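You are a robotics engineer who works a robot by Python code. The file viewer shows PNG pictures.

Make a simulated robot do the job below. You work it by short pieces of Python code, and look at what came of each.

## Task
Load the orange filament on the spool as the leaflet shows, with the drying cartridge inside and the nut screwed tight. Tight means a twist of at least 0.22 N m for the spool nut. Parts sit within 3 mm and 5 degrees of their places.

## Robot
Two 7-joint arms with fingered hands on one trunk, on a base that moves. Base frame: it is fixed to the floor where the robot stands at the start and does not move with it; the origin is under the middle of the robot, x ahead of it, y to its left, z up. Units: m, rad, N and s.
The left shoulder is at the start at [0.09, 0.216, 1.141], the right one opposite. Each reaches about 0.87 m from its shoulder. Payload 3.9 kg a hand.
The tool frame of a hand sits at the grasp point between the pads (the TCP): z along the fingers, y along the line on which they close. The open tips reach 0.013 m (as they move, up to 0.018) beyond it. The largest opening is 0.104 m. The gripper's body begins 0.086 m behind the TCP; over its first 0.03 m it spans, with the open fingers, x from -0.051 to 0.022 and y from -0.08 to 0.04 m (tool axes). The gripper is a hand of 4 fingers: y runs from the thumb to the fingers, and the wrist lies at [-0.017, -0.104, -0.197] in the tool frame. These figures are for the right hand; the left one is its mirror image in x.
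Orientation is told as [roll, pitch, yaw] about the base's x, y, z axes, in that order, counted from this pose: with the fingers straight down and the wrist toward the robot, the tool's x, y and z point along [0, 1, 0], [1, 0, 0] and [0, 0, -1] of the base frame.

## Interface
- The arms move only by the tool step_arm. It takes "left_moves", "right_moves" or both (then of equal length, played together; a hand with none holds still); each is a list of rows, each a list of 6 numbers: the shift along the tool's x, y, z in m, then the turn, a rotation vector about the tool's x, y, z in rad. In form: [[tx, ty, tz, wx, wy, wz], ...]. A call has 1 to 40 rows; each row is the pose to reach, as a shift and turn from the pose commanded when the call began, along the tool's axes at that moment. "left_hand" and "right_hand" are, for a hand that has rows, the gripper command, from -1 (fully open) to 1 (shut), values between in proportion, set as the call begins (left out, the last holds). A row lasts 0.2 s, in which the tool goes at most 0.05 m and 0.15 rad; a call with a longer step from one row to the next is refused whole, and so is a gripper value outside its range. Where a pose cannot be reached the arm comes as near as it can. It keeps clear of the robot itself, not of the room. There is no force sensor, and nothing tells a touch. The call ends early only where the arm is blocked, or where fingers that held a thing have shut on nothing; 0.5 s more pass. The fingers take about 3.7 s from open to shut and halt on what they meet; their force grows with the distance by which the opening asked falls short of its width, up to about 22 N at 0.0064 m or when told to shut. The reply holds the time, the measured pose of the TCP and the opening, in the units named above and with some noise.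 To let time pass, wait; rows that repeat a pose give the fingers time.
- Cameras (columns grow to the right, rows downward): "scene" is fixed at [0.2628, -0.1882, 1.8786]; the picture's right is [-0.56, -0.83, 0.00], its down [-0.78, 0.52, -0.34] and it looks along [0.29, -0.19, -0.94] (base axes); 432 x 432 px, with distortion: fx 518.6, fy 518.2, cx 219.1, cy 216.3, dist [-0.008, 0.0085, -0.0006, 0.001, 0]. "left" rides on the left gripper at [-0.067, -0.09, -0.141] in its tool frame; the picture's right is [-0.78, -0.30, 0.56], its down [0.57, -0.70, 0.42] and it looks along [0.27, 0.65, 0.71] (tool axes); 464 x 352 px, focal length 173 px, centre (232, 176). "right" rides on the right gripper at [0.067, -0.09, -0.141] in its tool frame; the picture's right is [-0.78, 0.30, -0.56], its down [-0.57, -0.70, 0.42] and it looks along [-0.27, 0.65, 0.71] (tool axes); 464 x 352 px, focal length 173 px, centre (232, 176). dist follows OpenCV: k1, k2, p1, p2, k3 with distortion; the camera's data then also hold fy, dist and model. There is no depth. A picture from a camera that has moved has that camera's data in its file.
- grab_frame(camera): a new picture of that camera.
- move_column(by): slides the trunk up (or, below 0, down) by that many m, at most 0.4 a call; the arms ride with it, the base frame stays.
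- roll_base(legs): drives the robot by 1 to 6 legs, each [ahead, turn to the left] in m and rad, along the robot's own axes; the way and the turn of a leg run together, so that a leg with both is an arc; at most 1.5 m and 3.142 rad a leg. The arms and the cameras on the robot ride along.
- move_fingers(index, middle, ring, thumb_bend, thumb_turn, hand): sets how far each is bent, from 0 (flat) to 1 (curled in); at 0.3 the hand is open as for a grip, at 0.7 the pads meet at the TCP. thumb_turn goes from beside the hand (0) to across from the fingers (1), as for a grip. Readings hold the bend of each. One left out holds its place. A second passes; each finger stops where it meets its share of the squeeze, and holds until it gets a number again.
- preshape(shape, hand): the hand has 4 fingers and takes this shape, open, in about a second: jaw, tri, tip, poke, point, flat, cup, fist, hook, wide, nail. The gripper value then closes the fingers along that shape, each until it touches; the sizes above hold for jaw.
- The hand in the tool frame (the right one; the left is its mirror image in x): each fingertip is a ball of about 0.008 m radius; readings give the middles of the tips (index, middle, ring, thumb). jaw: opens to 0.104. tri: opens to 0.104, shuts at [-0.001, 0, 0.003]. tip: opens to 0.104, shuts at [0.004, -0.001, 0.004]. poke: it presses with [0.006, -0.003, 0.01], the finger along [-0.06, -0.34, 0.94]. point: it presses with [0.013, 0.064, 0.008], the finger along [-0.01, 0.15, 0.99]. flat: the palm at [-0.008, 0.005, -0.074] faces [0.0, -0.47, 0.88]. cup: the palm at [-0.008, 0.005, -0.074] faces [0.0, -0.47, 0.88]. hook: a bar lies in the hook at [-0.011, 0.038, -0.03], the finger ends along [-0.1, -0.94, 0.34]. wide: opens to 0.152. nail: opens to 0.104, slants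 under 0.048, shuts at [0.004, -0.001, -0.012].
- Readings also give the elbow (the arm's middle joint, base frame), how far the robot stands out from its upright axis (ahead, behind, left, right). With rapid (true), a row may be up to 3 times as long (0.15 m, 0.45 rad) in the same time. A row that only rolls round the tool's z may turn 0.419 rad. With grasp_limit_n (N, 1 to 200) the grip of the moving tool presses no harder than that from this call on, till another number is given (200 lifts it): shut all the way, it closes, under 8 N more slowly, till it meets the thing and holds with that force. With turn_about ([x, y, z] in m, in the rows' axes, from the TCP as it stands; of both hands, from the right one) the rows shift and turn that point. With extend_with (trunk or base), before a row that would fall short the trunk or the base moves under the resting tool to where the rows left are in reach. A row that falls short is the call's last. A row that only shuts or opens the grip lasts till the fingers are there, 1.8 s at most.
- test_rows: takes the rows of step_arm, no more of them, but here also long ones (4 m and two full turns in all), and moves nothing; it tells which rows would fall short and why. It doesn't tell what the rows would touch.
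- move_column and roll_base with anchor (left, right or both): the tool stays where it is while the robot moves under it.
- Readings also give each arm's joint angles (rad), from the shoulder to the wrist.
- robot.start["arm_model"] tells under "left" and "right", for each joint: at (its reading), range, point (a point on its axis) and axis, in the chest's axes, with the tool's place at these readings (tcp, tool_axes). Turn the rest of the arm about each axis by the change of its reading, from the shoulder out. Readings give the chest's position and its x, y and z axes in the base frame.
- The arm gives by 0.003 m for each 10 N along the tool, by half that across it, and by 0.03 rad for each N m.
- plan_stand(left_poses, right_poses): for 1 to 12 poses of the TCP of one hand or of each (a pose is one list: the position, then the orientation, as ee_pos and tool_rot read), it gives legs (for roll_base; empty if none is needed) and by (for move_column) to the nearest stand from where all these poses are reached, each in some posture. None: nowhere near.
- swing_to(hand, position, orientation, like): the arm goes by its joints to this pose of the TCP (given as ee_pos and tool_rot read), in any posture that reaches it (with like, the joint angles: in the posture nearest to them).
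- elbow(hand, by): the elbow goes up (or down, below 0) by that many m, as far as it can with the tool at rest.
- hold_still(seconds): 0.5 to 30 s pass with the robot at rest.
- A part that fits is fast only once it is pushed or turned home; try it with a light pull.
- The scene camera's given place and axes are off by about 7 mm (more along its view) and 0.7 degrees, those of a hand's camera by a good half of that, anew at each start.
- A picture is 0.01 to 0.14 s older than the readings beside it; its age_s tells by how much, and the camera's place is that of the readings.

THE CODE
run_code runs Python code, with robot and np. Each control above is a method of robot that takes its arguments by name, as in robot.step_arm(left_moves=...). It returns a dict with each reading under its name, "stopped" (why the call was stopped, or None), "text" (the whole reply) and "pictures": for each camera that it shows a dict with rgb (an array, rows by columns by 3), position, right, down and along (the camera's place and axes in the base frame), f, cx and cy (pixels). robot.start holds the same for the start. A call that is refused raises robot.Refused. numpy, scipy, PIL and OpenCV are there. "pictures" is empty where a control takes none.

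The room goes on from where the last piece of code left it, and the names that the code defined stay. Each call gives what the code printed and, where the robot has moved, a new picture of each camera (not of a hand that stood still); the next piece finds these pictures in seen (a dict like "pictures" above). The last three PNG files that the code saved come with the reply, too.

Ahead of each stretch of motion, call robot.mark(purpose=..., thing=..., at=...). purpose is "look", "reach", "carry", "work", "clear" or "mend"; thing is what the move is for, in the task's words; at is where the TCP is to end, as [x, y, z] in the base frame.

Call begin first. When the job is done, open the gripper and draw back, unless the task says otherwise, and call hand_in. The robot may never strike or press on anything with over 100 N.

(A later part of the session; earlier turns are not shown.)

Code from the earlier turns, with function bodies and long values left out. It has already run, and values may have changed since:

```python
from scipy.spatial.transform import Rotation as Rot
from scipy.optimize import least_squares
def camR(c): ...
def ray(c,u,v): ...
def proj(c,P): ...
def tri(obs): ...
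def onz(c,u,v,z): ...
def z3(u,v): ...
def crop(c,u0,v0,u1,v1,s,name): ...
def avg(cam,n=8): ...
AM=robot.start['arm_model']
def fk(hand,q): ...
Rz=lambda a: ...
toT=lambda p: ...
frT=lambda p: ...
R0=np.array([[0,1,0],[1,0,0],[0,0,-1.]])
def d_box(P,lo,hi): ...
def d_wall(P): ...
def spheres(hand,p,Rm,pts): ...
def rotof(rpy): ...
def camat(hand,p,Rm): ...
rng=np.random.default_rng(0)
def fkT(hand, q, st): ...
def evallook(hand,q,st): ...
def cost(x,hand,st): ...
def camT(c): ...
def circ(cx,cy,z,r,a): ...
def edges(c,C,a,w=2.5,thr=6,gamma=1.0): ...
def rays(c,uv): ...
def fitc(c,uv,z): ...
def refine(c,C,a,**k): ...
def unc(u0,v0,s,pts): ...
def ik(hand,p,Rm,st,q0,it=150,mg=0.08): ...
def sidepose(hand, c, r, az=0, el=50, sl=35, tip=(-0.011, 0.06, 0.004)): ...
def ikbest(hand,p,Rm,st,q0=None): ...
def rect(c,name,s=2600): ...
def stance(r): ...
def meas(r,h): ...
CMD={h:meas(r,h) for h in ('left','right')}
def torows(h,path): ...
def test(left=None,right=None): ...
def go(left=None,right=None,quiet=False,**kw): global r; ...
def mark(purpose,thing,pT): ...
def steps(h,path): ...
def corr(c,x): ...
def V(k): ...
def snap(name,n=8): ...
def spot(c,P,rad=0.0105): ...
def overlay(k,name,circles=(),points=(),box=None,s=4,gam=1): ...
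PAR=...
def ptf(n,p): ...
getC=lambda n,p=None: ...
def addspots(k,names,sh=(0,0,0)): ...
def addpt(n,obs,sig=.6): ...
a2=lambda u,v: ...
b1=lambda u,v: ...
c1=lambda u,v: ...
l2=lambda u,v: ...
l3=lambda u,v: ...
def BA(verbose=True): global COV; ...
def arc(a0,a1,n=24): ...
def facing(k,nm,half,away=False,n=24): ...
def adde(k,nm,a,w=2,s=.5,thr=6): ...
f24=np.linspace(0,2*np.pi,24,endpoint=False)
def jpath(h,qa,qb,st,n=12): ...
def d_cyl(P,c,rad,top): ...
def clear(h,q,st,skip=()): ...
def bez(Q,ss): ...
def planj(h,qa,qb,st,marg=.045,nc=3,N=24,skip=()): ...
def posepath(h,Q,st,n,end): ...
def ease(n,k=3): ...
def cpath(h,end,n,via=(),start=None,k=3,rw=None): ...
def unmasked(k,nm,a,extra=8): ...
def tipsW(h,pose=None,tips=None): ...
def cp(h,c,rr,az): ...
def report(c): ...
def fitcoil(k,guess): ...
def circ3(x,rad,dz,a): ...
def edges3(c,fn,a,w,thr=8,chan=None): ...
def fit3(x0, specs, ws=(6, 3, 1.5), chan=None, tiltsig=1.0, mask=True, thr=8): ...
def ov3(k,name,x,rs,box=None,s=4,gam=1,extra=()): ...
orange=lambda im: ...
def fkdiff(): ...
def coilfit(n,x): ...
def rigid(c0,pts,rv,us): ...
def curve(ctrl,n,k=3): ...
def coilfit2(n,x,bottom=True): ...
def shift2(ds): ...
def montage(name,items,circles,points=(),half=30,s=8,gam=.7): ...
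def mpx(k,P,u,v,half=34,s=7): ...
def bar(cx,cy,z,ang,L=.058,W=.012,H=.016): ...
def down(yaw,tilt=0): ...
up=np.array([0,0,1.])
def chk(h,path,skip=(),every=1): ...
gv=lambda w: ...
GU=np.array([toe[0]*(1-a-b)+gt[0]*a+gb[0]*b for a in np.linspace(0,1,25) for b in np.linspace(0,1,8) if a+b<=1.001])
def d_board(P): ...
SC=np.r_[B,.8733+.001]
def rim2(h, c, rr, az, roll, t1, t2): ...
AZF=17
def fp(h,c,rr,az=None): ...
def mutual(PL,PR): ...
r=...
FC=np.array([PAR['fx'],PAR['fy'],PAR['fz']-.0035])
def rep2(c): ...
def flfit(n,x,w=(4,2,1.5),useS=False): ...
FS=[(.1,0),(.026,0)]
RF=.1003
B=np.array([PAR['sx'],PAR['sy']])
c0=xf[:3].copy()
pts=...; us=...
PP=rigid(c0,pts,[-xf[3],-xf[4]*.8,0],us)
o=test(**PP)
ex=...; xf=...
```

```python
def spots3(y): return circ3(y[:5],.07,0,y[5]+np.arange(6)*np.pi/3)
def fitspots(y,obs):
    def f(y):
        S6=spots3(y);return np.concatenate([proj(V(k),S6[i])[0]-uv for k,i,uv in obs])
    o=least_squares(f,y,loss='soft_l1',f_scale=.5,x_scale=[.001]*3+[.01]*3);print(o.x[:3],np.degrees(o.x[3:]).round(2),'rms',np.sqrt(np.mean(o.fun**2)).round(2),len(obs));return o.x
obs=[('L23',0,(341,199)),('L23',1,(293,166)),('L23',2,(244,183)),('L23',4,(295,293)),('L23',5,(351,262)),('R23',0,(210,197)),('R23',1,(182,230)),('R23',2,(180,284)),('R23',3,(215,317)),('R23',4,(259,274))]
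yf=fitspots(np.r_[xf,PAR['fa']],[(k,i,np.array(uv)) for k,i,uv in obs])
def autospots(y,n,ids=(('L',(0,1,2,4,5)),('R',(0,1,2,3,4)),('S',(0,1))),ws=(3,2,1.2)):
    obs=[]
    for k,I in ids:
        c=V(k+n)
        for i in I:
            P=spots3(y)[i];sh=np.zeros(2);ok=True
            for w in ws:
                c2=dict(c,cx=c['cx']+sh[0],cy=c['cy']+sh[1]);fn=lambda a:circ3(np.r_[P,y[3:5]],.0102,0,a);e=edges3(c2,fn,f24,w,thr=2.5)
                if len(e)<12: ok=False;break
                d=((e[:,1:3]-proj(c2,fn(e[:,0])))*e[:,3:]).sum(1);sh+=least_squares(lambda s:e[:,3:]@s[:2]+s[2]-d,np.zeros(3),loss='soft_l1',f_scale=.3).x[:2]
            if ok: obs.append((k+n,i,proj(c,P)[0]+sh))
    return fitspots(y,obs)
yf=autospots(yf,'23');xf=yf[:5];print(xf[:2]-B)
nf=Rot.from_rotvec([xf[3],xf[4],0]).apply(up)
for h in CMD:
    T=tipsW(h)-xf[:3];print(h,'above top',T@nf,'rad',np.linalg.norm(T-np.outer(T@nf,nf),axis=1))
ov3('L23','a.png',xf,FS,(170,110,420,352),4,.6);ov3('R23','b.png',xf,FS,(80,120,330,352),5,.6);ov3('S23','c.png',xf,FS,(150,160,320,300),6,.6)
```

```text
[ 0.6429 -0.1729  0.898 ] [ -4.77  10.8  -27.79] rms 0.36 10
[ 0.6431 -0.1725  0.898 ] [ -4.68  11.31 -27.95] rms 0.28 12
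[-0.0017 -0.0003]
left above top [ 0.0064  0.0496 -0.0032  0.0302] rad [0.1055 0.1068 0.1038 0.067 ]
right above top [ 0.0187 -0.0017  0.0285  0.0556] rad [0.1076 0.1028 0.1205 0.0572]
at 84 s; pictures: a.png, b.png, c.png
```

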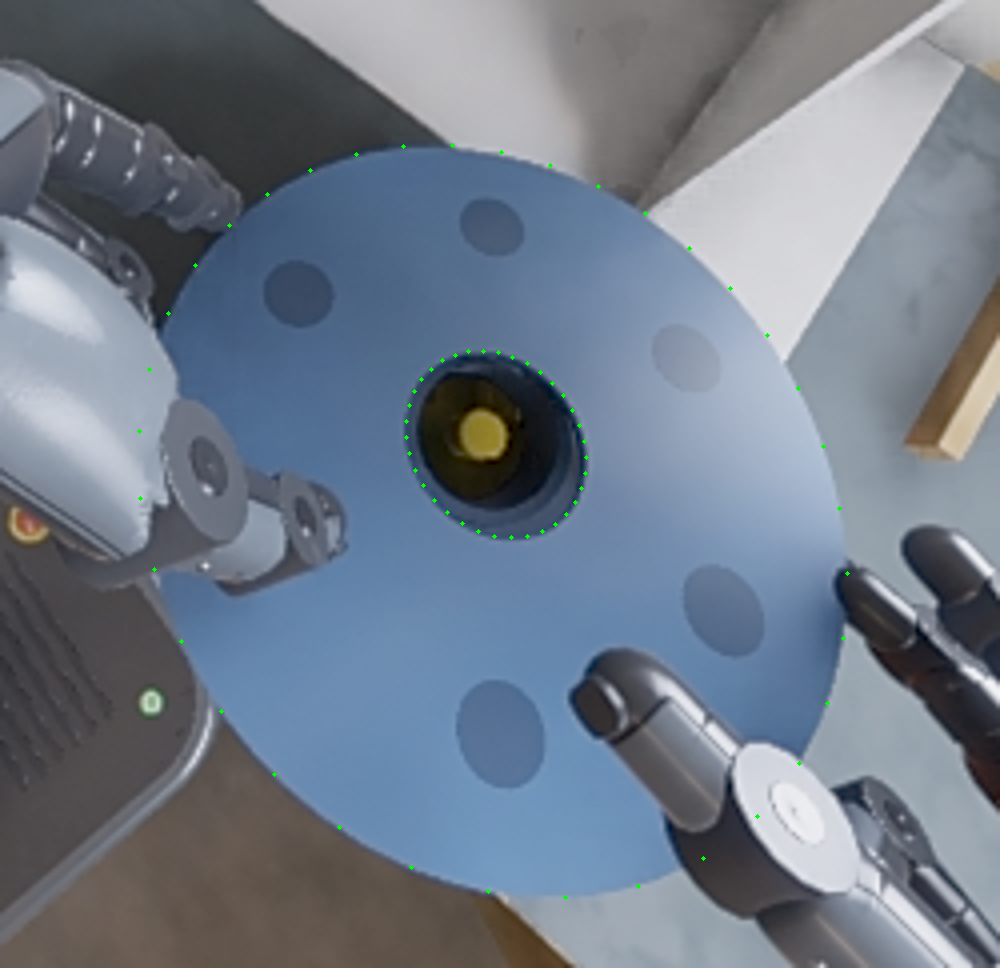

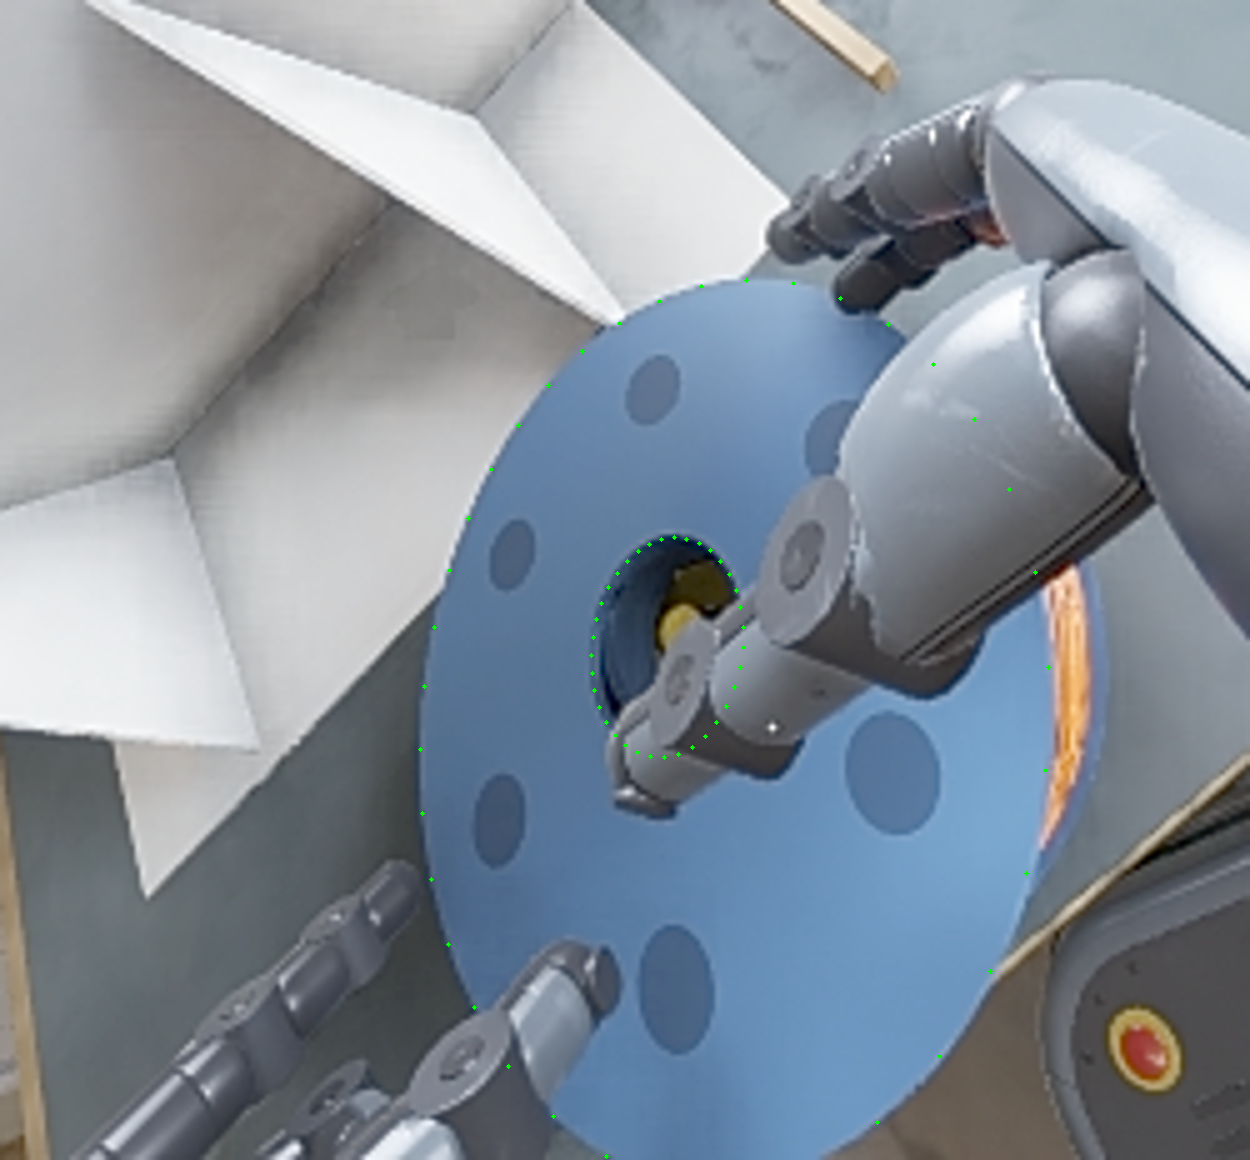

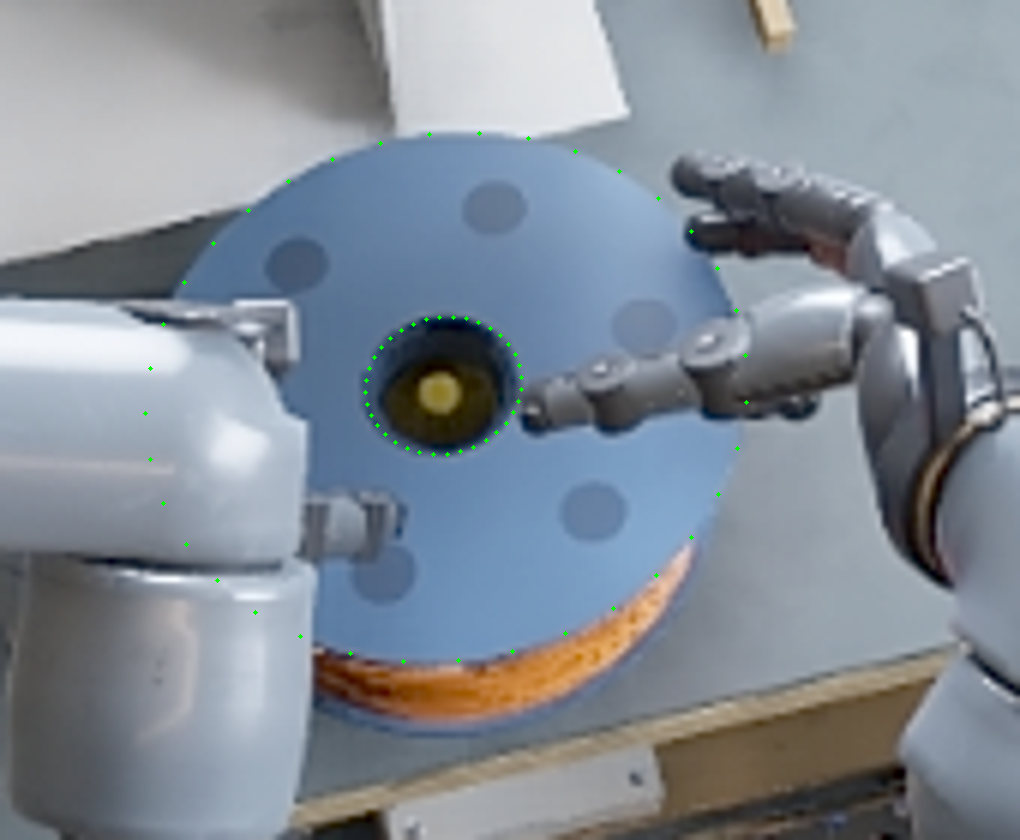

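```python
go(**shift2([(.0016,.0004,0),(.003,.0008,-.0005),(.003,.0008,-.003),(.0027,.0007,-.007)]))
yf=autospots(yf+[.0027,.0007,-.006,.02,-.055,0],'24') if [snap(k+'24',4) for k in 'LRS'] else 0
yf=autospots(yf,'24');xf=yf[:5];print(xf[:2]-B,circ3(xf,0,-.004,np.zeros(1))[0,:2]-B)
montage('a.png',[(k,[*B,.89]) for k in ('L24','R24','S24')],ex,circ3(xf,.026,0,f24),half=34,s=7,gam=.5)
```

```text
left at [ 0.6078 -0.1051  0.914 ] err mm [-2.3  3.7 -0.3] rot [ 0.01   0.004 -0.002] w 0.0826 [0.3, 0.92, 0.64, 0.45, 0.97] [1.122, 0.977, -1.567, 2.232, -2.461, 1.368, 0.049] chest 1.2913
right at [ 0.6467 -0.2337  0.9299] err mm [ 1.8 -2.4  1. ] rot [-0.014 -0.002 -0.002] w 0.0946 [0.31, 0.3, 0.95, 0.35, 0.98] [-0.065, 0.764, -0.81, 2.21, 0.028, -0.827, 2.271] chest 1.2913
[ 0.6461 -0.1718  0.8904] [ -3.92   8.55 -27.7 ] rms 0.16 12
[ 0.6461 -0.1718  0.8904] [ -3.92   8.55 -27.7 ] rms 0.16 12
[0.0012 0.0004] [0.0007 0.0001]
at 87 s; pictures: scene, right, left, a.png
```

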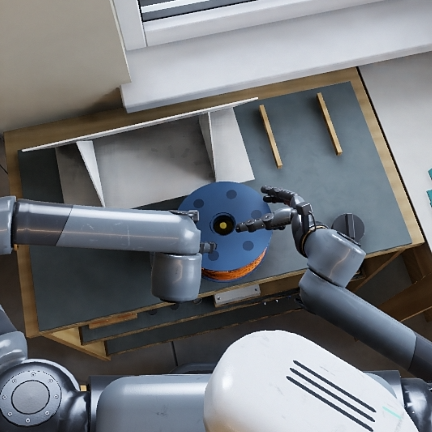

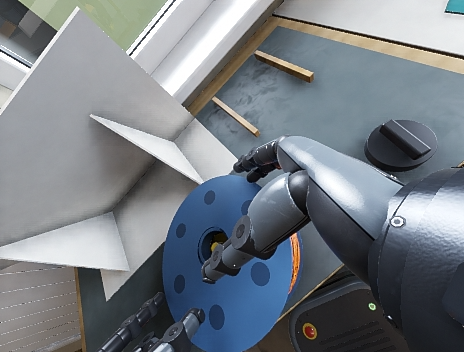

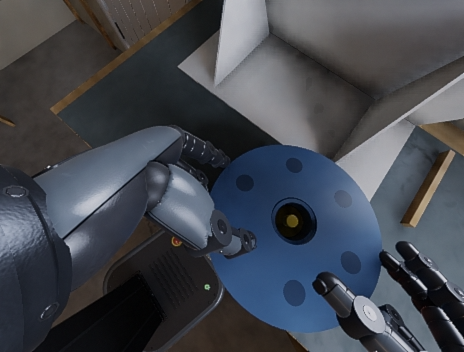

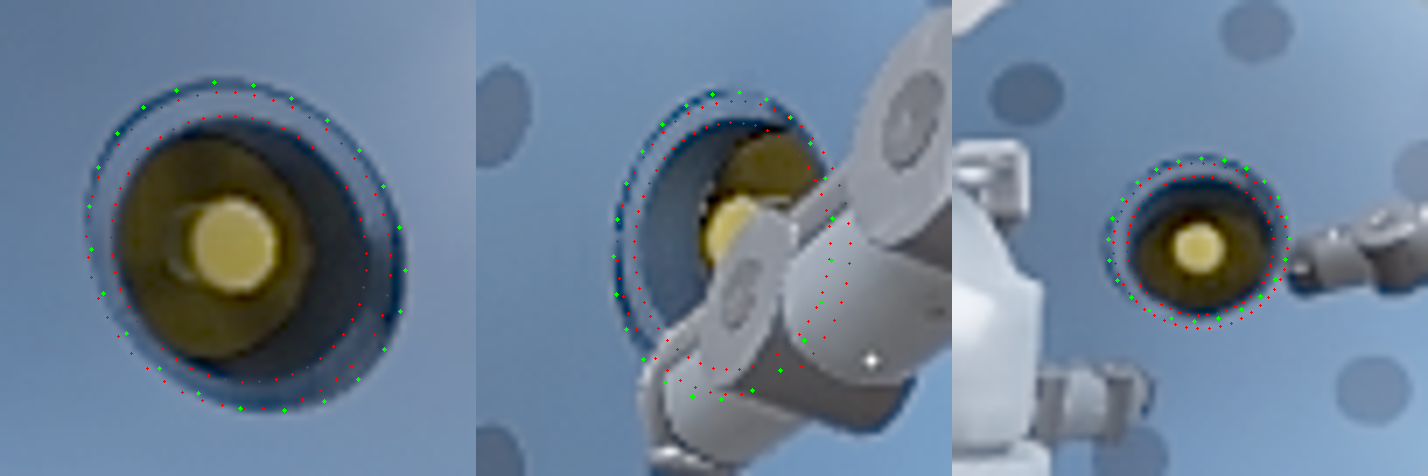

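```python
go(**shift2([(-.001,-.0003,z) for z in (-.001,-.004,-.007,-.010,-.013,-.016)]))
for k in 'LRS': snap(k+'25',4)
yf=autospots(np.r_[B,.876,-.005,.01,yf[5]],'25',ws=(4,2,1.2));yf=autospots(yf,'25');xf=yf[:5];print(xf[:2]-B)
montage('a.png',[(k,[*B,.89]) for k in ('L25','R25','S25')],ex,circ3(xf,.026,0,f24),half=34,s=7,gam=.5)
```

```text
left at [ 0.607  -0.1058  0.8979] err mm [-2.1  3.3 -0.4] rot [ 0.012  0.001 -0.   ] w 0.0814 [0.31, 0.92, 0.64, 0.45, 0.97] [1.096, 0.949, -1.587, 2.201, -2.501, 1.36, 0.059] chest 1.2913
right at [ 0.6448 -0.2334  0.9135] err mm [ 0.9 -1.8  0.6] rot [-0.016 -0.003 -0.004] w 0.0945 [0.31, 0.3, 0.95, 0.35, 0.98] [-0.082, 0.745, -0.815, 2.168, 0.003, -0.789, 2.265] chest 1.2913
[ 0.6444 -0.1721  0.8777] [ -0.22   1.09 -27.94] rms 0.17 12
[ 0.6444 -0.1721  0.8777] [ -0.22   1.09 -27.94] rms 0.17 12
[-0.0004  0.0001]
at 91 s; pictures: scene, right, left, a.png
```

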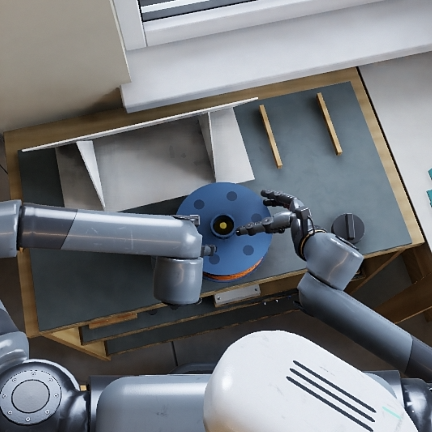

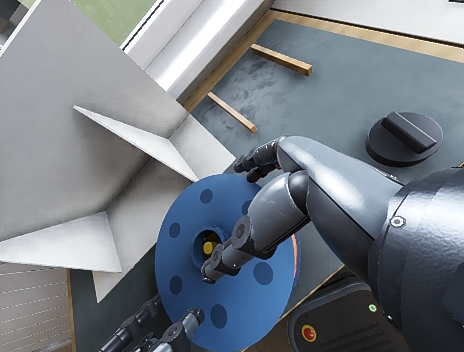

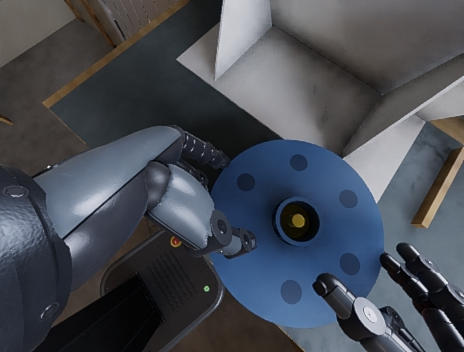

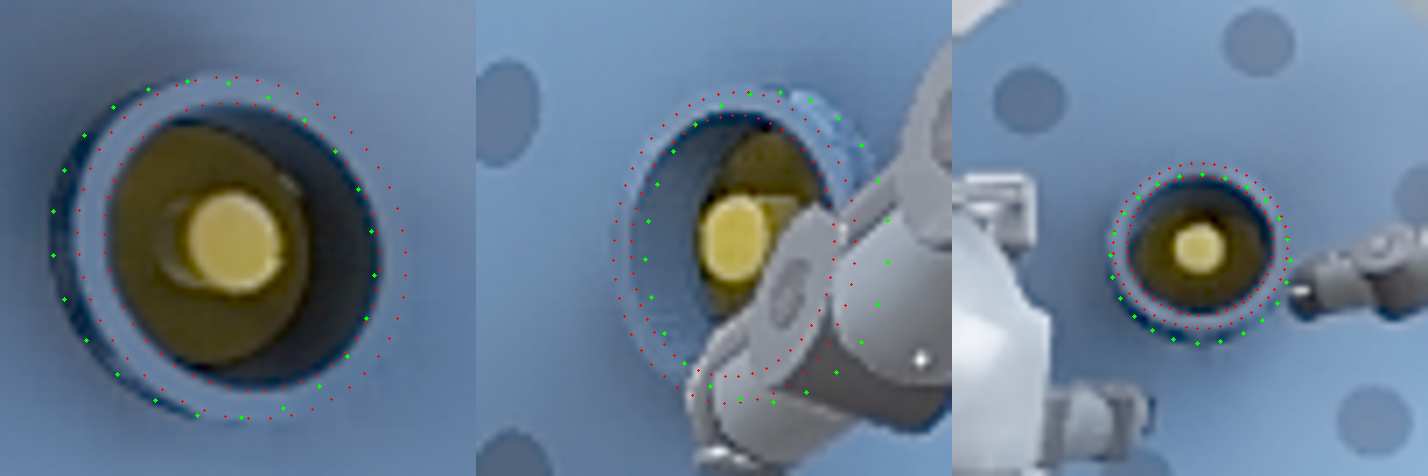

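```python
U=np.array([PAR['ux'],PAR['uy'],PAR['uz']])
montage('a.png',[(k,U) for k in ('R25','R12','R13','R14','S1','R9')],[getC(n) for n in ('nutb','nutt')],bar(*U,np.radians(-11),.053,.012,.016),half=42,s=6,gam=.5)
st=stance(r)
def nutpose(c,yaw,dx=-.007): Q=down(yaw);return np.array(c)-Q@[dx,-.0004,0],Q
q=np.array([.9,.57,-1.2,1.5,1.7,-1.2,-1.3]);QS={}
for yaw in range(130,-81,-15):
    q,e=ikbest('right',*nutpose([*B,.91],yaw),st,q);QS[yaw]=q;C,rr=spheres('right',*fkT('right',q,st));print(yaw,q.round(2),round(e,4),(d_board(C)-rr).min().round(3))
def holdpose(th,yaw,tilt,z,rad=.08):
    Q=down(yaw,tilt);return np.r_[B+rad*np.array([np.cos(np.radians(th)),np.sin(np.radians(th))]),z]-Q@[.011,.06,.004],Q
for th,yaw,tilt in ((135,-45,25),(120,-45,25),(110,-55,25),(95,-70,25)):
    P=holdpose(th,yaw,tilt,.882);q,e=ikbest('left',*P,st,np.array([1.,1.2,-1.3,2,-1.5,1.,-1.5]));A,ra=spheres('left',*fkT('left',q,st))
    mc=[]
    for y_,qq in QS.items():
        Bb,rb=spheres('right',*fkT('right',qq,st));m=np.linalg.norm(A[:,None]-Bb[None],axis=2)-ra[:,None]-rb[None];mc.append(m[:,5:].min())
    print(th,yaw,tilt,q.round(2),round(e,4),np.round(mc,3),clear('left',q,st,('coil','hub'))[0].min().round(3),proj(camat('left',*P),[*B,.9]))
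```

```text
130 [ 1.04  0.64 -1.24  1.65  1.83 -1.31 -1.41] 0.0 0.036
115 [ 0.94  0.7  -1.17  1.77  1.71 -1.19 -1.16] 0.0 0.056
100 [ 0.84  0.75 -1.13  1.88  1.55 -1.07 -0.88] 0.0 0.081
85 [ 0.74  0.78 -1.1   1.98  1.33 -0.98 -0.56] 0.0 0.107
70 [ 0.62  0.78 -1.06  2.06  1.04 -0.96 -0.23] 0.0 0.105
55 [ 0.51  0.74 -1.04  2.1   0.74 -0.99  0.1 ] 0.0 0.089
40 [ 0.44  0.69 -1.05  2.12  0.47 -1.06  0.41] 0.0 0.077
25 [ 0.38  0.61 -1.06  2.11  0.23 -1.18  0.68] 0.0 0.07
10 [ 0.28  0.47 -1.03  2.07  0.01 -1.33  0.84] 0.0 0.071
-5 [ 0.18  0.28 -0.98  2.   -0.22 -1.46  0.95] 0.0 0.075
-20 [ 0.13  0.13 -0.96  1.9  -0.4  -1.58  1.09] 0.0001 0.073
-35 [ 0.11  0.01 -0.93  1.79 -0.54 -1.69  1.26] 0.0001 0.075
-50 [ 0.13 -0.1  -0.9   1.68 -0.63 -1.8   1.44] 0.0001 0.084
-65 [ 0.17 -0.2  -0.85  1.56 -0.67 -1.92  1.64] 0.0001 0.097
-80 [ 0.17 -0.33 -0.74  1.42 -0.77 -1.99  1.8 ] 0.0002 0.072
135 -45 25 [-0.52  0.85 -0.47  2.22 -2.84  0.25 -2.98] 0.006 [0.009 0.012 0.011 0.018 0.031 0.046 0.061 0.051 0.041 0.033 0.028 0.028 0.029 0.031 0.037] -0.002 [[208.6797 147.8452]]
120 -45 25 [-0.51  0.86 -0.44  2.21 -2.84  0.24 -2.96] 0.0002 [0.008 0.006 0.014 0.016 0.025 0.039 0.054 0.056 0.045 0.036 0.029 0.025 0.027 0.032 0.035] 0.013 [[218.0295 140.4473]]
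110 -55 25 [-0.21  1.17 -0.63  2.14 -2.71  0.1  -2.84] 0.0002 [0.011 0.006 0.008 0.014 0.019 0.03  0.044 0.059 0.052 0.042 0.033 0.027 0.025 0.028 0.033] 0.056 [[218.0295 140.4473]]
95 -70 25 [ 0.6   1.39 -1.4   1.97 -2.55 -0.22 -2.74] 0.0001 [0.003 0.011 0.006 0.008 0.014 0.019 0.03  0.044 0.059 0.052 0.042 0.033 0.027 0.025 0.028] 0.127 [[218.0295 140.4473]]
at 91 s; pictures: a.png
```

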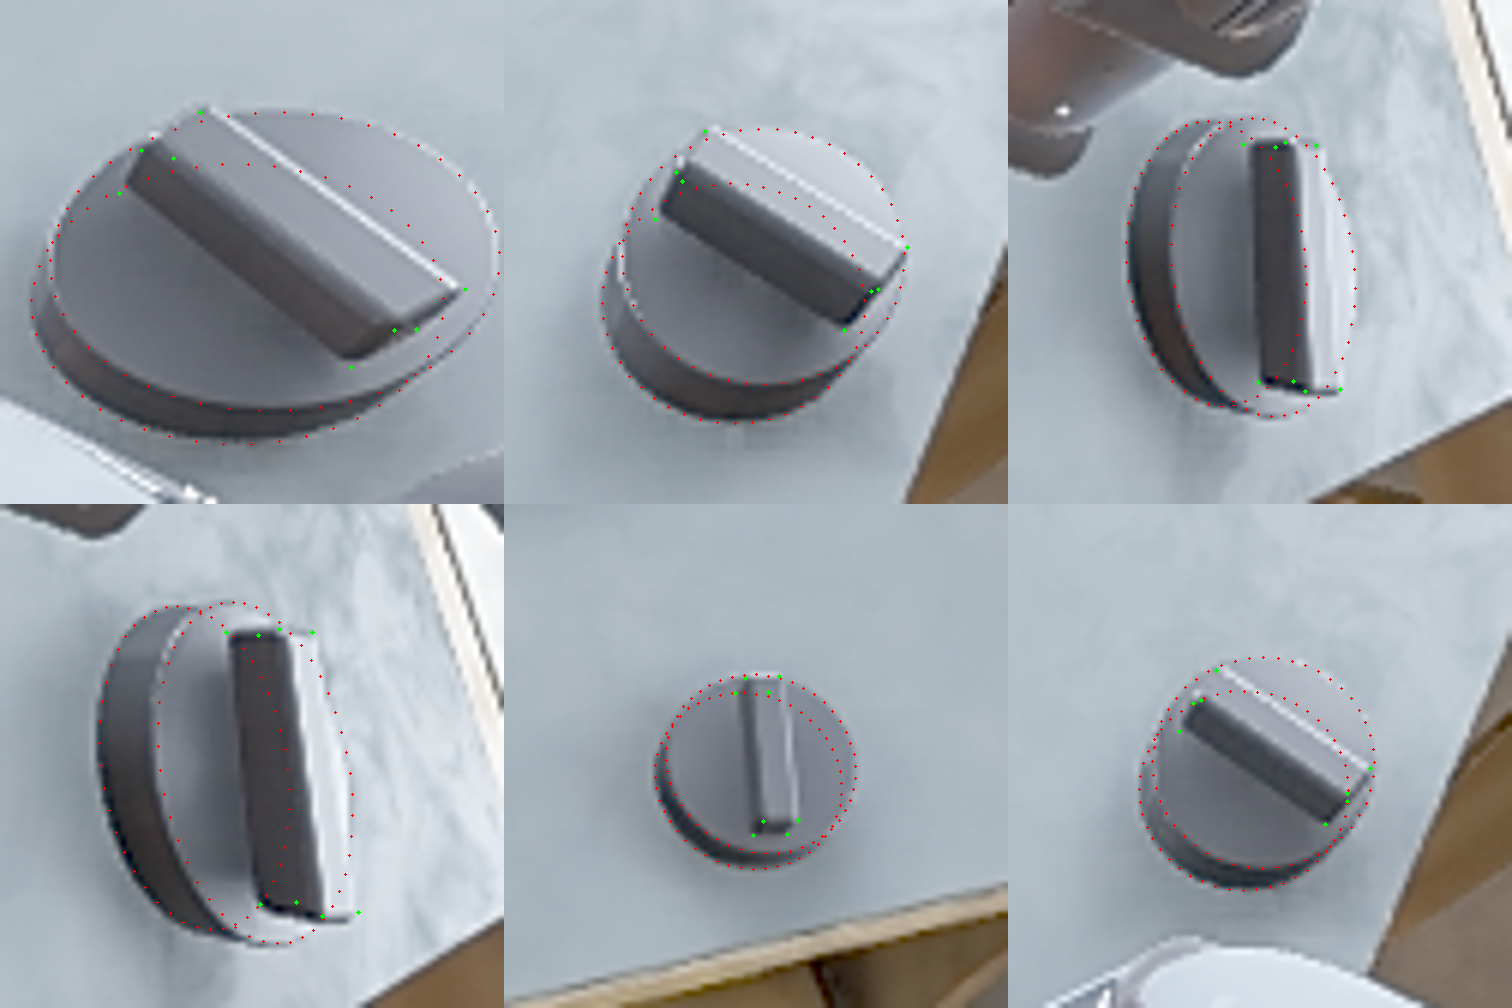

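```python
RSP=[]
for y_,qq in QS.items():
    if -70<=y_<=120:
        p,Q,pts_=fkT('right',qq,st);Bb,rb=spheres('right',p,Q,pts_)
        H=np.array([(.008,.022,0),(-.011,.022,0),(-.03,.022,0),(0,-.022,0),(0,-.035,-.03),(0,-.045,-.06),(.008,.036,-.035),(-.035,.036,-.035)]);Bb[:8]=H@Q.T+p
        RSP.append(np.c_[Bb,rb])
RSP=np.vstack(RSP);rgL=np.array(AM['left']['range']);midL=rgL.mean(1);hwL=(rgL[:,1]-rgL[:,0])/2
TJ=np.array([[-.012,.059,.003],[.011,.06,.004],[.035,.06,0],[0,-.06,.001]])
def holdeval(q,fi):
    p,Q,pts_=fkT('left',q,st);A,ra=spheres('left',p,Q,pts_);T=TJ@Q.T+p
    ra=ra.copy();ra[:4]=.008
    m=(np.linalg.norm(A[:,None]-RSP[None,:,:3],axis=2)-ra[:,None]-RSP[None,:,3]).min()
    dc=d_cyl(A,B,.1,.876)-ra;dc[fi]=1
    return T[fi],m,dc,(A[:,2]-ra-.81).min(),(d_board(A)-ra).min(),Q.T@-up,p,Q
def hres(q,fi):
    T,m,dc,tb,bd_,dn,p,Q=holdeval(q,fi)
    return np.r_[10*(np.hypot(*(T[:2]-B))-.083),10*(T[2]-.882),3*max(0,.035-m),5*np.maximum(0,np.r_[[0]*3,[.008]*(len(dc)-3)]-dc),3*max(0,.02-tb),3*max(0,.04-bd_),.03*((q-midL)/hwL)**5,.03*max(0,.5-abs(q[5])),.02*(dn-[0,-.4,.9]),.003*(q-r['left_joint angles'])]
outs=[]
for fi in (1,2):
    for i in range(10):
        q0=np.clip(np.array(r['left_joint angles'])+rng.normal(0,.6,7)+[-.5,0,.5,0,0,0,-1.2],rgL[:,0]+.1,rgL[:,1]-.1)
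        o=least_squares(hres,q0,args=(fi,),bounds=(rgL[:,0]+.05,rgL[:,1]-.05),max_nfev=60);outs.append((o.cost,fi,o.x))
outs.sort(key=lambda a:a[0])
for c_,fi,q in outs[:8]:
    T,m,dc,tb,bd_,dn,p,Q=holdeval(q,fi);print(round(c_*1e4,2),fi,q.round(2),'th',np.degrees(np.arctan2(*(T[:2]-B)[::-1])).round(),'mut',round(m,3),'dn',dn.round(2),'rpy',Rot.from_matrix(Q@R0.T).as_euler('xyz',degrees=True).round(),'turn',np.degrees(Rot.from_matrix(Q@CMD['left'][1].T).magnitude()).round(),proj(camat('left',p,Q),[*B,.9]).round())
```

```text
2.5 2 [ 0.55  1.22 -1.24  1.74 -0.96  0.8   0.71] th 126.0 mut 0.033 dn [-0.46 -0.03  0.89] rpy [  28.   -2. -144.] turn 147.0 [[168. 223.]]
6.35 2 [ 0.54  1.32 -1.37  1.82 -0.6   0.62  1.41] th 107.0 mut 0.024 dn [ 0.21 -0.27  0.94] rpy [-12. -15. -92.] turn 156.0 [[176. 159.]]
11.11 1 [ 0.46  1.42 -1.26  2.04 -1.44  0.2   2.41] th 108.0 mut 0.021 dn [ 0.06 -0.14  0.99] rpy [ -3.  -8. -71.] turn 138.0 [[199. 137.]]
11.65 1 [ 0.27  1.23 -1.05  1.87 -0.85  0.58 -0.26] th 133.0 mut 0.033 dn [-0.83  0.4   0.4 ] rpy [  64.   23. -158.] turn 118.0 [[228. 228.]]
11.93 1 [-0.19  1.15 -0.59  2.1  -2.15  0.26 -2.26] th 95.0 mut 0.025 dn [0.74 0.08 0.67] rpy [-48.   5. -11.] turn 70.0 [[266. 153.]]
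12.74 1 [ 0.28  1.27 -1.09  1.96 -0.97  0.43  0.07] th 138.0 mut 0.029 dn [-0.8   0.33  0.51] rpy [  58.   19. -149.] turn 127.0 [[219. 228.]]
22.91 2 [ 0.55  1.34 -1.24  2.26 -2.31  0.43 -2.36] th 136.0 mut 0.014 dn [0.39 0.01 0.92] rpy [-23.   1. -46.] turn 110.0 [[181. 140.]]
26.68 1 [ 0.94  1.32 -1.58  2.33 -2.62  0.55 -2.07] th 141.0 mut 0.013 dn [0.18 0.   0.98] rpy [-11.   0. -51.] turn 118.0 [[184. 139.]]
at 91 s; pictures: none, as the robot has not moved
```

```python
OBJ=dict(coil=(B,.1,.876),hub=(B,.026,.889),nut=(U[:2],.034,.845))
outR=Rz(np.radians(AZF+5))@[0,-1,0];pl,Ql=CMD['left'];pr,Qr=CMD['right']
rel=((.002,-.0015),(.007,-.0015),(.014,-.001))
PL=[(pl-outR*d+up*z,Ql) for d,z in rel];PR=[(pr+outR*d+up*z,Qr) for d,z in rel]
park=(np.array([.63,.05,.93]),Rot.from_rotvec([-.25,0,-.1]).as_matrix()@Ql)
print(proj(camat('left',*park),[[*B,.9],[*B,.95]]),camat('left',*park)['position'])
NZ=.0125  # TCP height over the nut's body
preN=nutpose(U+up*(NZ+.045),79)
PL+=cpath('left',park,23,via=[pl-outR*.05],start=PL[-1],k=2)
PR+=cpath('right',preN,23,via=[pr+outR*.05+up*.02,pr+[.0,-.17,.03]],start=PR[-1],k=2)
print(steps('right',PR),Rot.from_matrix(preN[1]@Qr.T).as_rotvec());chk('right',PR);chk('left',PL);mutual(PL,PR)
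q=ik('left',*park,st,np.array(r['left_joint angles']))[0];A,ra=spheres('left',*fkT('left',q,st));print((np.linalg.norm(A[:,None]-RSP[None,:,:3],axis=2)-ra[:,None]-RSP[None,:,3]).min())
o=test(left=PL,right=PR)
```

```text
[[358.6342 293.7304]
 [401.3229 319.8793]] [0.6222 0.0946 1.1053]
(np.float64(0.0099876594123791), 0.11540553665247459) [-0.9974 -0.9194  2.1461]
right [-0.011, -0.006, 0.0, 0.006, 0.017, 0.027, 0.036, 0.045, 0.051, 0.055, 0.062, 0.068, 0.071, 0.073, 0.07, 0.063, 0.058, 0.055, 0.052, 0.049, 0.045, 0.041, 0.038, 0.036, 0.035, 0.034] [ 1.25  1.38 -2.06  1.66 -0.41  0.66  1.12]
left [-0.006, -0.002, 0.005, 0.008, 0.014, 0.021, 0.027, 0.034, 0.04, 0.046, 0.048, 0.051, 0.055, 0.058, 0.062, 0.067, 0.071, 0.076, 0.081, 0.086, 0.091, 0.097, 0.103, 0.108, 0.114, 0.117] [ 1.1   1.77 -1.79  2.34 -2.48  0.47 -0.32]
mutual [0.025, 0.034, 0.048, 0.056, 0.073, 0.091, 0.111, 0.131, 0.153, 0.174, 0.197, 0.219, 0.242, 0.258, 0.265, 0.273, 0.28, 0.288, 0.297, 0.306, 0.316, 0.326, 0.336, 0.345, 0.354, 0.359]
0.06912763944233652
every row is in reach
left fingertips at the last pose, as now bent (base frame): [[0.655, -0.164, 0.896], [0.596, -0.142, 0.958], [0.595, -0.155, 0.905], [0.582, -0.193, 0.954]]
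right fingertips at the last pose, as now bent (base frame): [[0.42, -0.558, 0.883], [0.44, -0.569, 0.882], [0.42, -0.636, 0.94], [0.367, -0.665, 0.885]]
at 92 s; pictures: scene, right
```

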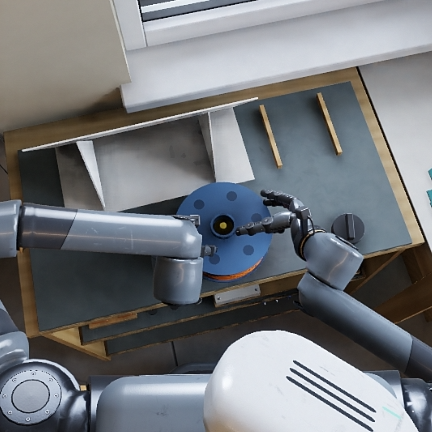

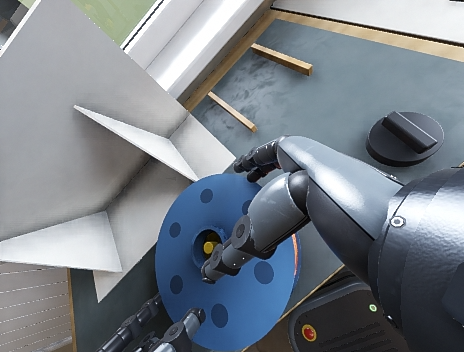

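```python
q=np.array(r['right_joint angles'])
for P in PR: q=ik('right',*P,st,q,mg=.02)[0]
Y0=112
seq=cpath('right',nutpose(U+up*NZ,79),4,start=PR[-1]);seq+=cpath('right',nutpose([*B,.925],Y0),12,via=[seq[-1][0]+up*.11],start=seq[-1])
for P in seq: q=ik('right',*P,st,q,mg=.02)[0]
for rep in range(2):
    for y_ in list(range(Y0,Y0-181,-10))+list(range(Y0-170,Y0,10)):
        q,e=ik('right',*nutpose([*B,.915],y_),st,q,mg=.02)
        if (Y0-y_)%30==0:
            A,ra=spheres('right',*fkT('right',q,st));print(y_,q.round(2),round(e,4),(d_board(A)-ra).min().round(3))
o=test(right=PR[::2]+[nutpose(U+up*NZ,79),nutpose(U+up*.1,85)]+[nutpose([*B,.92],y_) for y_ in (Y0,Y0-45,Y0-90,Y0-135,Y0-180,Y0-135,Y0-90,Y0-45,Y0)])
```

```text
112 [ 1.49  0.71 -2.02  1.5  -0.52  0.77  1.32] 0.0 0.063
82 [ 1.55  0.82 -2.12  1.74 -0.48  0.32  1.7 ] 0.0 0.111
52 [ 1.71  0.77 -2.33  1.95 -0.28 -0.2   2.02] 0.0 0.087
22 [ 1.79  0.65 -2.37  2.11  0.1  -0.67  2.22] 0.0 0.071
-8 [ 1.78  0.52 -2.26  2.15  0.52 -1.05  2.44] 0.0 0.077
-38 [ 1.72  0.41 -2.09  2.06  0.92 -1.34  2.68] 0.0 0.077
-68 [ 1.64  0.33 -1.94  1.88  1.26 -1.55  2.93] 0.0 0.092
-38 [ 1.72  0.41 -2.09  2.06  0.92 -1.34  2.68] 0.0 0.077
-8 [ 1.78  0.52 -2.26  2.15  0.52 -1.05  2.45] 0.0 0.077
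22 [ 1.79  0.65 -2.37  2.11  0.1  -0.67  2.22] 0.0 0.071
52 [ 1.71  0.78 -2.32  1.96 -0.24 -0.2   1.97] 0.0 0.087
82 [ 1.58  0.81 -2.16  1.75 -0.38  0.29  1.62] 0.0 0.111
112 [ 1.55  0.7  -2.09  1.52 -0.43  0.74  1.26] 0.0 0.063
82 [ 1.58  0.81 -2.17  1.76 -0.36  0.29  1.6 ] 0.0 0.111
52 [ 1.69  0.79 -2.3   1.97 -0.18 -0.22  1.89] 0.0 0.087
22 [ 1.73  0.69 -2.31  2.12  0.14 -0.7   2.11] 0.0 0.071
-8 [ 1.69  0.57 -2.2   2.15  0.5  -1.1   2.36] 0.0 0.077
-38 [ 1.63  0.45 -2.03  2.06  0.87 -1.41  2.63] 0.0 0.077
-68 [ 1.55  0.35 -1.87  1.88  1.19 -1.63  2.91] 0.0 0.092
-38 [ 1.63  0.45 -2.03  2.06  0.87 -1.41  2.63] 0.0 0.077
-8 [ 1.7   0.57 -2.2   2.15  0.5  -1.1   2.37] 0.0 0.077
22 [ 1.73  0.69 -2.31  2.12  0.14 -0.7   2.12] 0.0 0.071
52 [ 1.68  0.79 -2.3   1.97 -0.16 -0.22  1.86] 0.0 0.087
82 [ 1.6   0.8  -2.19  1.77 -0.3   0.27  1.55] 0.0 0.111
right hand would fall short: row 19, 20, 21, 22 (row 19: the arm would meet the other arm; short by 0.004 m and 0.663 rad; another posture of the arm reaches the last pose; with extend_with the robot looks for a place from which the rows are in reach)
right fingertips at the last pose, as now bent (base frame): [[0.521, -0.33, 0.918], [0.544, -0.328, 0.917], [0.565, -0.395, 0.975], [0.536, -0.449, 0.92]]
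at 92 s; pictures: scene
```

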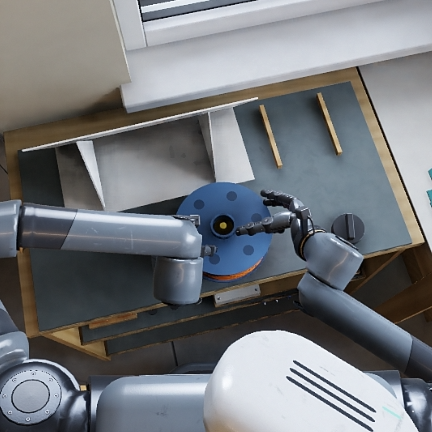

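```python
TRr=PR[1::2]+[nutpose(U+up*NZ,79),nutpose(U+up*.1,85)]+[nutpose([*B,.92],y_) for y_ in (Y0,Y0-45,Y0-90,Y0-135,Y0-180,Y0-135,Y0-90,Y0-45,Y0)]
o=test(right=TRr,left=PL[1::2]+[PL[-1]]*11)
if 'every row' in o['text']:
    mark('reach','spool nut',nutpose(U+up*NZ,79)[0]);go(left=PL,right=PR)
    r=robot.preshape(shape='jaw',hand='right');print(r['right_fingertips'],r['right_bend'])
    for k in 'LRS': snap(k+'26',6)
    yf=autospots(np.r_[B,.876,0,0,yf[5]],'26',ids=(('L',range(6)),('S',range(6))));print(yf[:2]-B)
    overlay('R26','a.png',[getC(n) for n in ('nutb','nutt','neck2')],np.vstack([bar(*U,np.radians(-11),.053,.012,.016),spots3(yf)]),(100,100,330,320),5,.6)
    ov3('L26','b.png',yf[:5],FS,(264,180,464,352),5,.6,[getC('neck2')])
```

```text
every row is in reach
left fingertips at the last pose, as now bent (base frame): [[0.655, -0.164, 0.896], [0.596, -0.142, 0.958], [0.595, -0.155, 0.905], [0.582, -0.193, 0.954]]
right fingertips at the last pose, as now bent (base frame): [[0.521, -0.33, 0.918], [0.544, -0.328, 0.917], [0.565, -0.395, 0.975], [0.536, -0.449, 0.92]]
left at [0.6301 0.0504 0.9298] err mm [ 0.1  0.4 -0.2] rot [-0.004 -0.001  0.002] w 0.0822 [0.3, 0.92, 0.68, 0.45, 0.97] [1.054, 1.773, -1.751, 2.334, -2.475, 0.468, -0.328] chest 1.2914
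right at [ 0.59   -0.4319  0.8849] err mm [-1.1  1.4 -0.5] rot [-0.002 -0.004  0.002] w 0.1006 [0.31, 0.3, 0.95, 0.3, 0.98] [1.375, 1.358, -2.229, 1.691, -0.276, 0.623, 1.026] chest 1.2914
[[0.012, 0.0597, 0.0027], [-0.0111, 0.0595, 0.0042], [-0.0339, 0.0547, 0.0022], [-0.0005, -0.0602, 0.0011]] [0.31, 0.3, 0.34, 0.3, 0.98]
[ 0.6439 -0.1704  0.8759] [ -0.14   0.03 -29.26] rms 0.17 12
[-0.0009  0.0018]
at 99 s; pictures: scene, right, left, a.png, b.png
```

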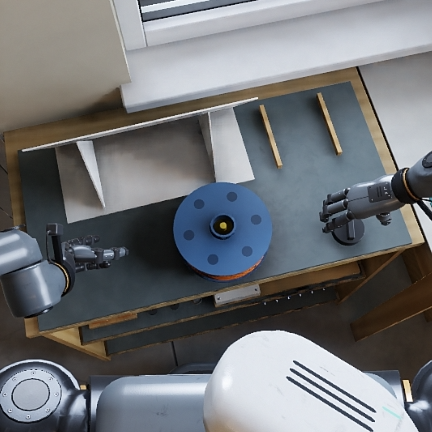

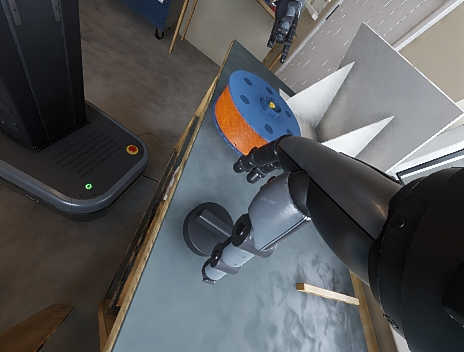

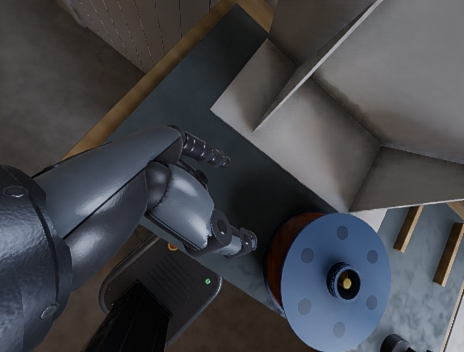

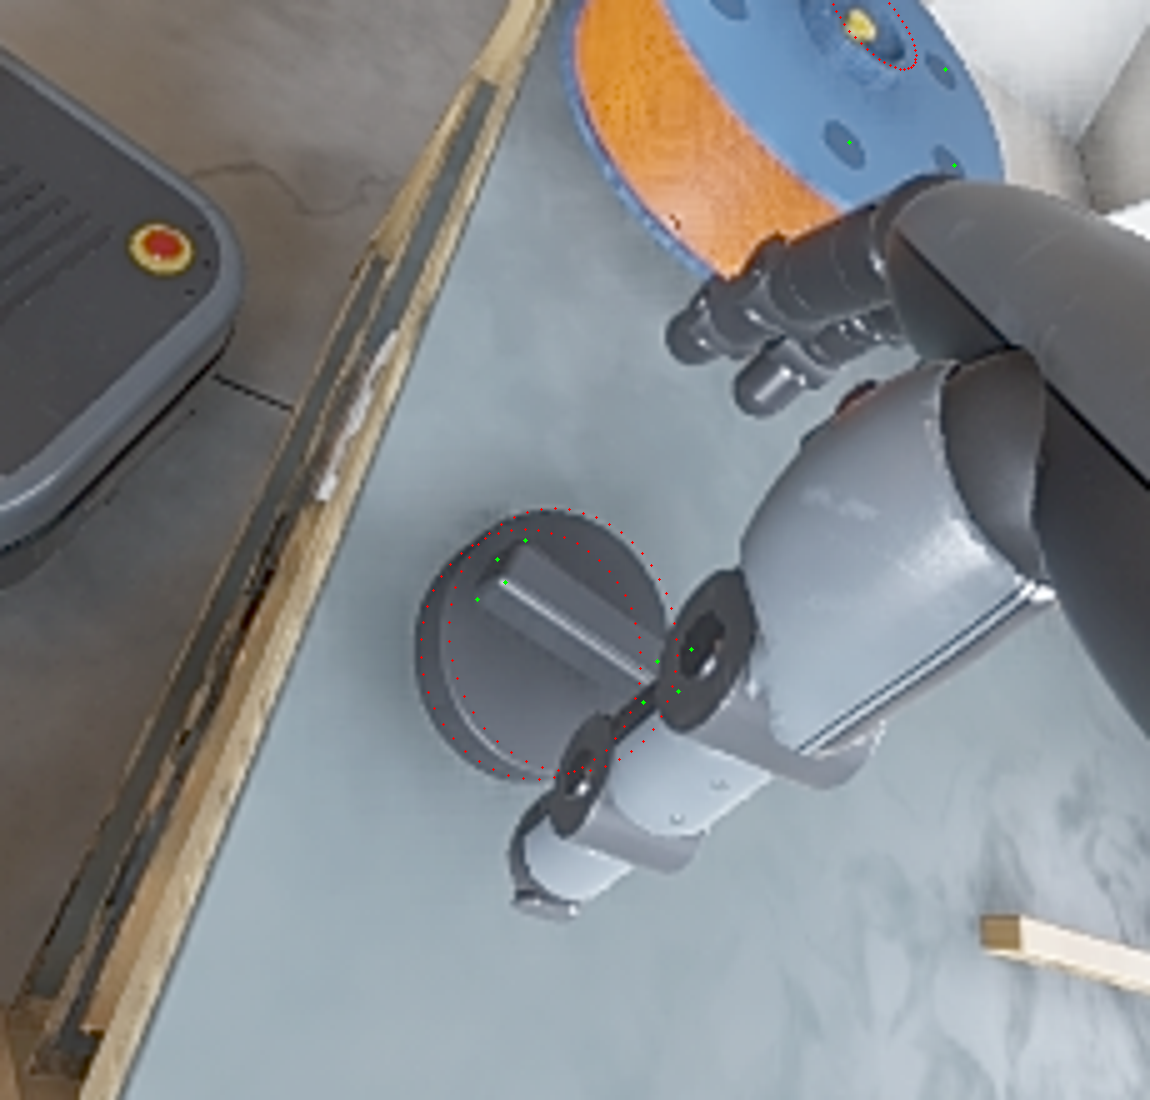

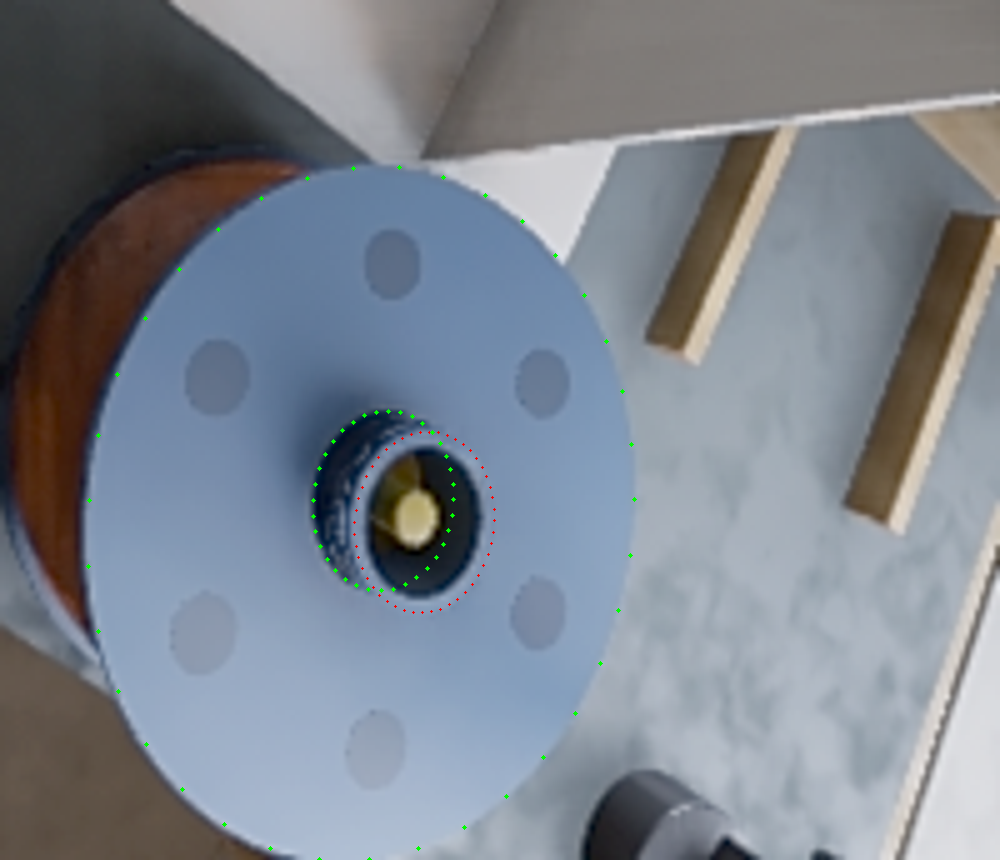

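```python
for k in ('S13','S26','L26'):
    C,e,res_=refine(V(k),getC('bore2'),facing(k,'bore2',150),thr=4);print(k,C,len(e))
    if k=='S13': Cb=C
    if k=='S26': B2=B+C[:2]-Cb[:2]
print(B2);B=B2
NZ=.013;g=nutpose(U+up*NZ,79)
go(right=cpath('right',g,10,k=2),right_hand=gv(.03))
go(right=[g],right_hand=1.0);print(r['right_fingertips'])
snap('R27');NS=[(.0334,0),(.0334,-.0187)]
overlay('R27','a.png',[getC(n) for n in ('nutb','nutt')],bar(*U,np.radians(-11),.053,.012,.016),(170,150,300,280),7,.5)
```

```text
S13 [ 0.645  -0.1721  0.888   0.0211] 24
S26 [ 0.6449 -0.172   0.888   0.0211] 24
L26 [ 0.6444 -0.1716  0.888   0.021 ] 24
[ 0.6447 -0.1722]
right at [ 0.5911 -0.431   0.8413] err mm [-0.1  2.4  0.4] rot [-0.001 -0.002  0.   ] w 0.0312 [0.59, 0.59, 0.58, 0.58, 1.0] [1.248, 1.269, -2.175, 1.595, -0.211, 0.595, 0.944] chest 1.2914
right at [ 0.5911 -0.4311  0.8418] err mm [-0.1  2.3  0.9] rot [-0.002 -0.004  0.   ] w 0.0075 [0.67, 0.69, 0.7, 0.66, 1.0] [1.248, 1.271, -2.175, 1.597, -0.211, 0.593, 0.942] chest 1.2914
[[0.0081, 0.0125, 0.0042], [-0.0106, 0.0105, 0.004], [-0.0303, 0.0081, -0.0005], [0.0004, -0.0143, 0.0032]]
at 103 s; pictures: scene, right, a.png
```

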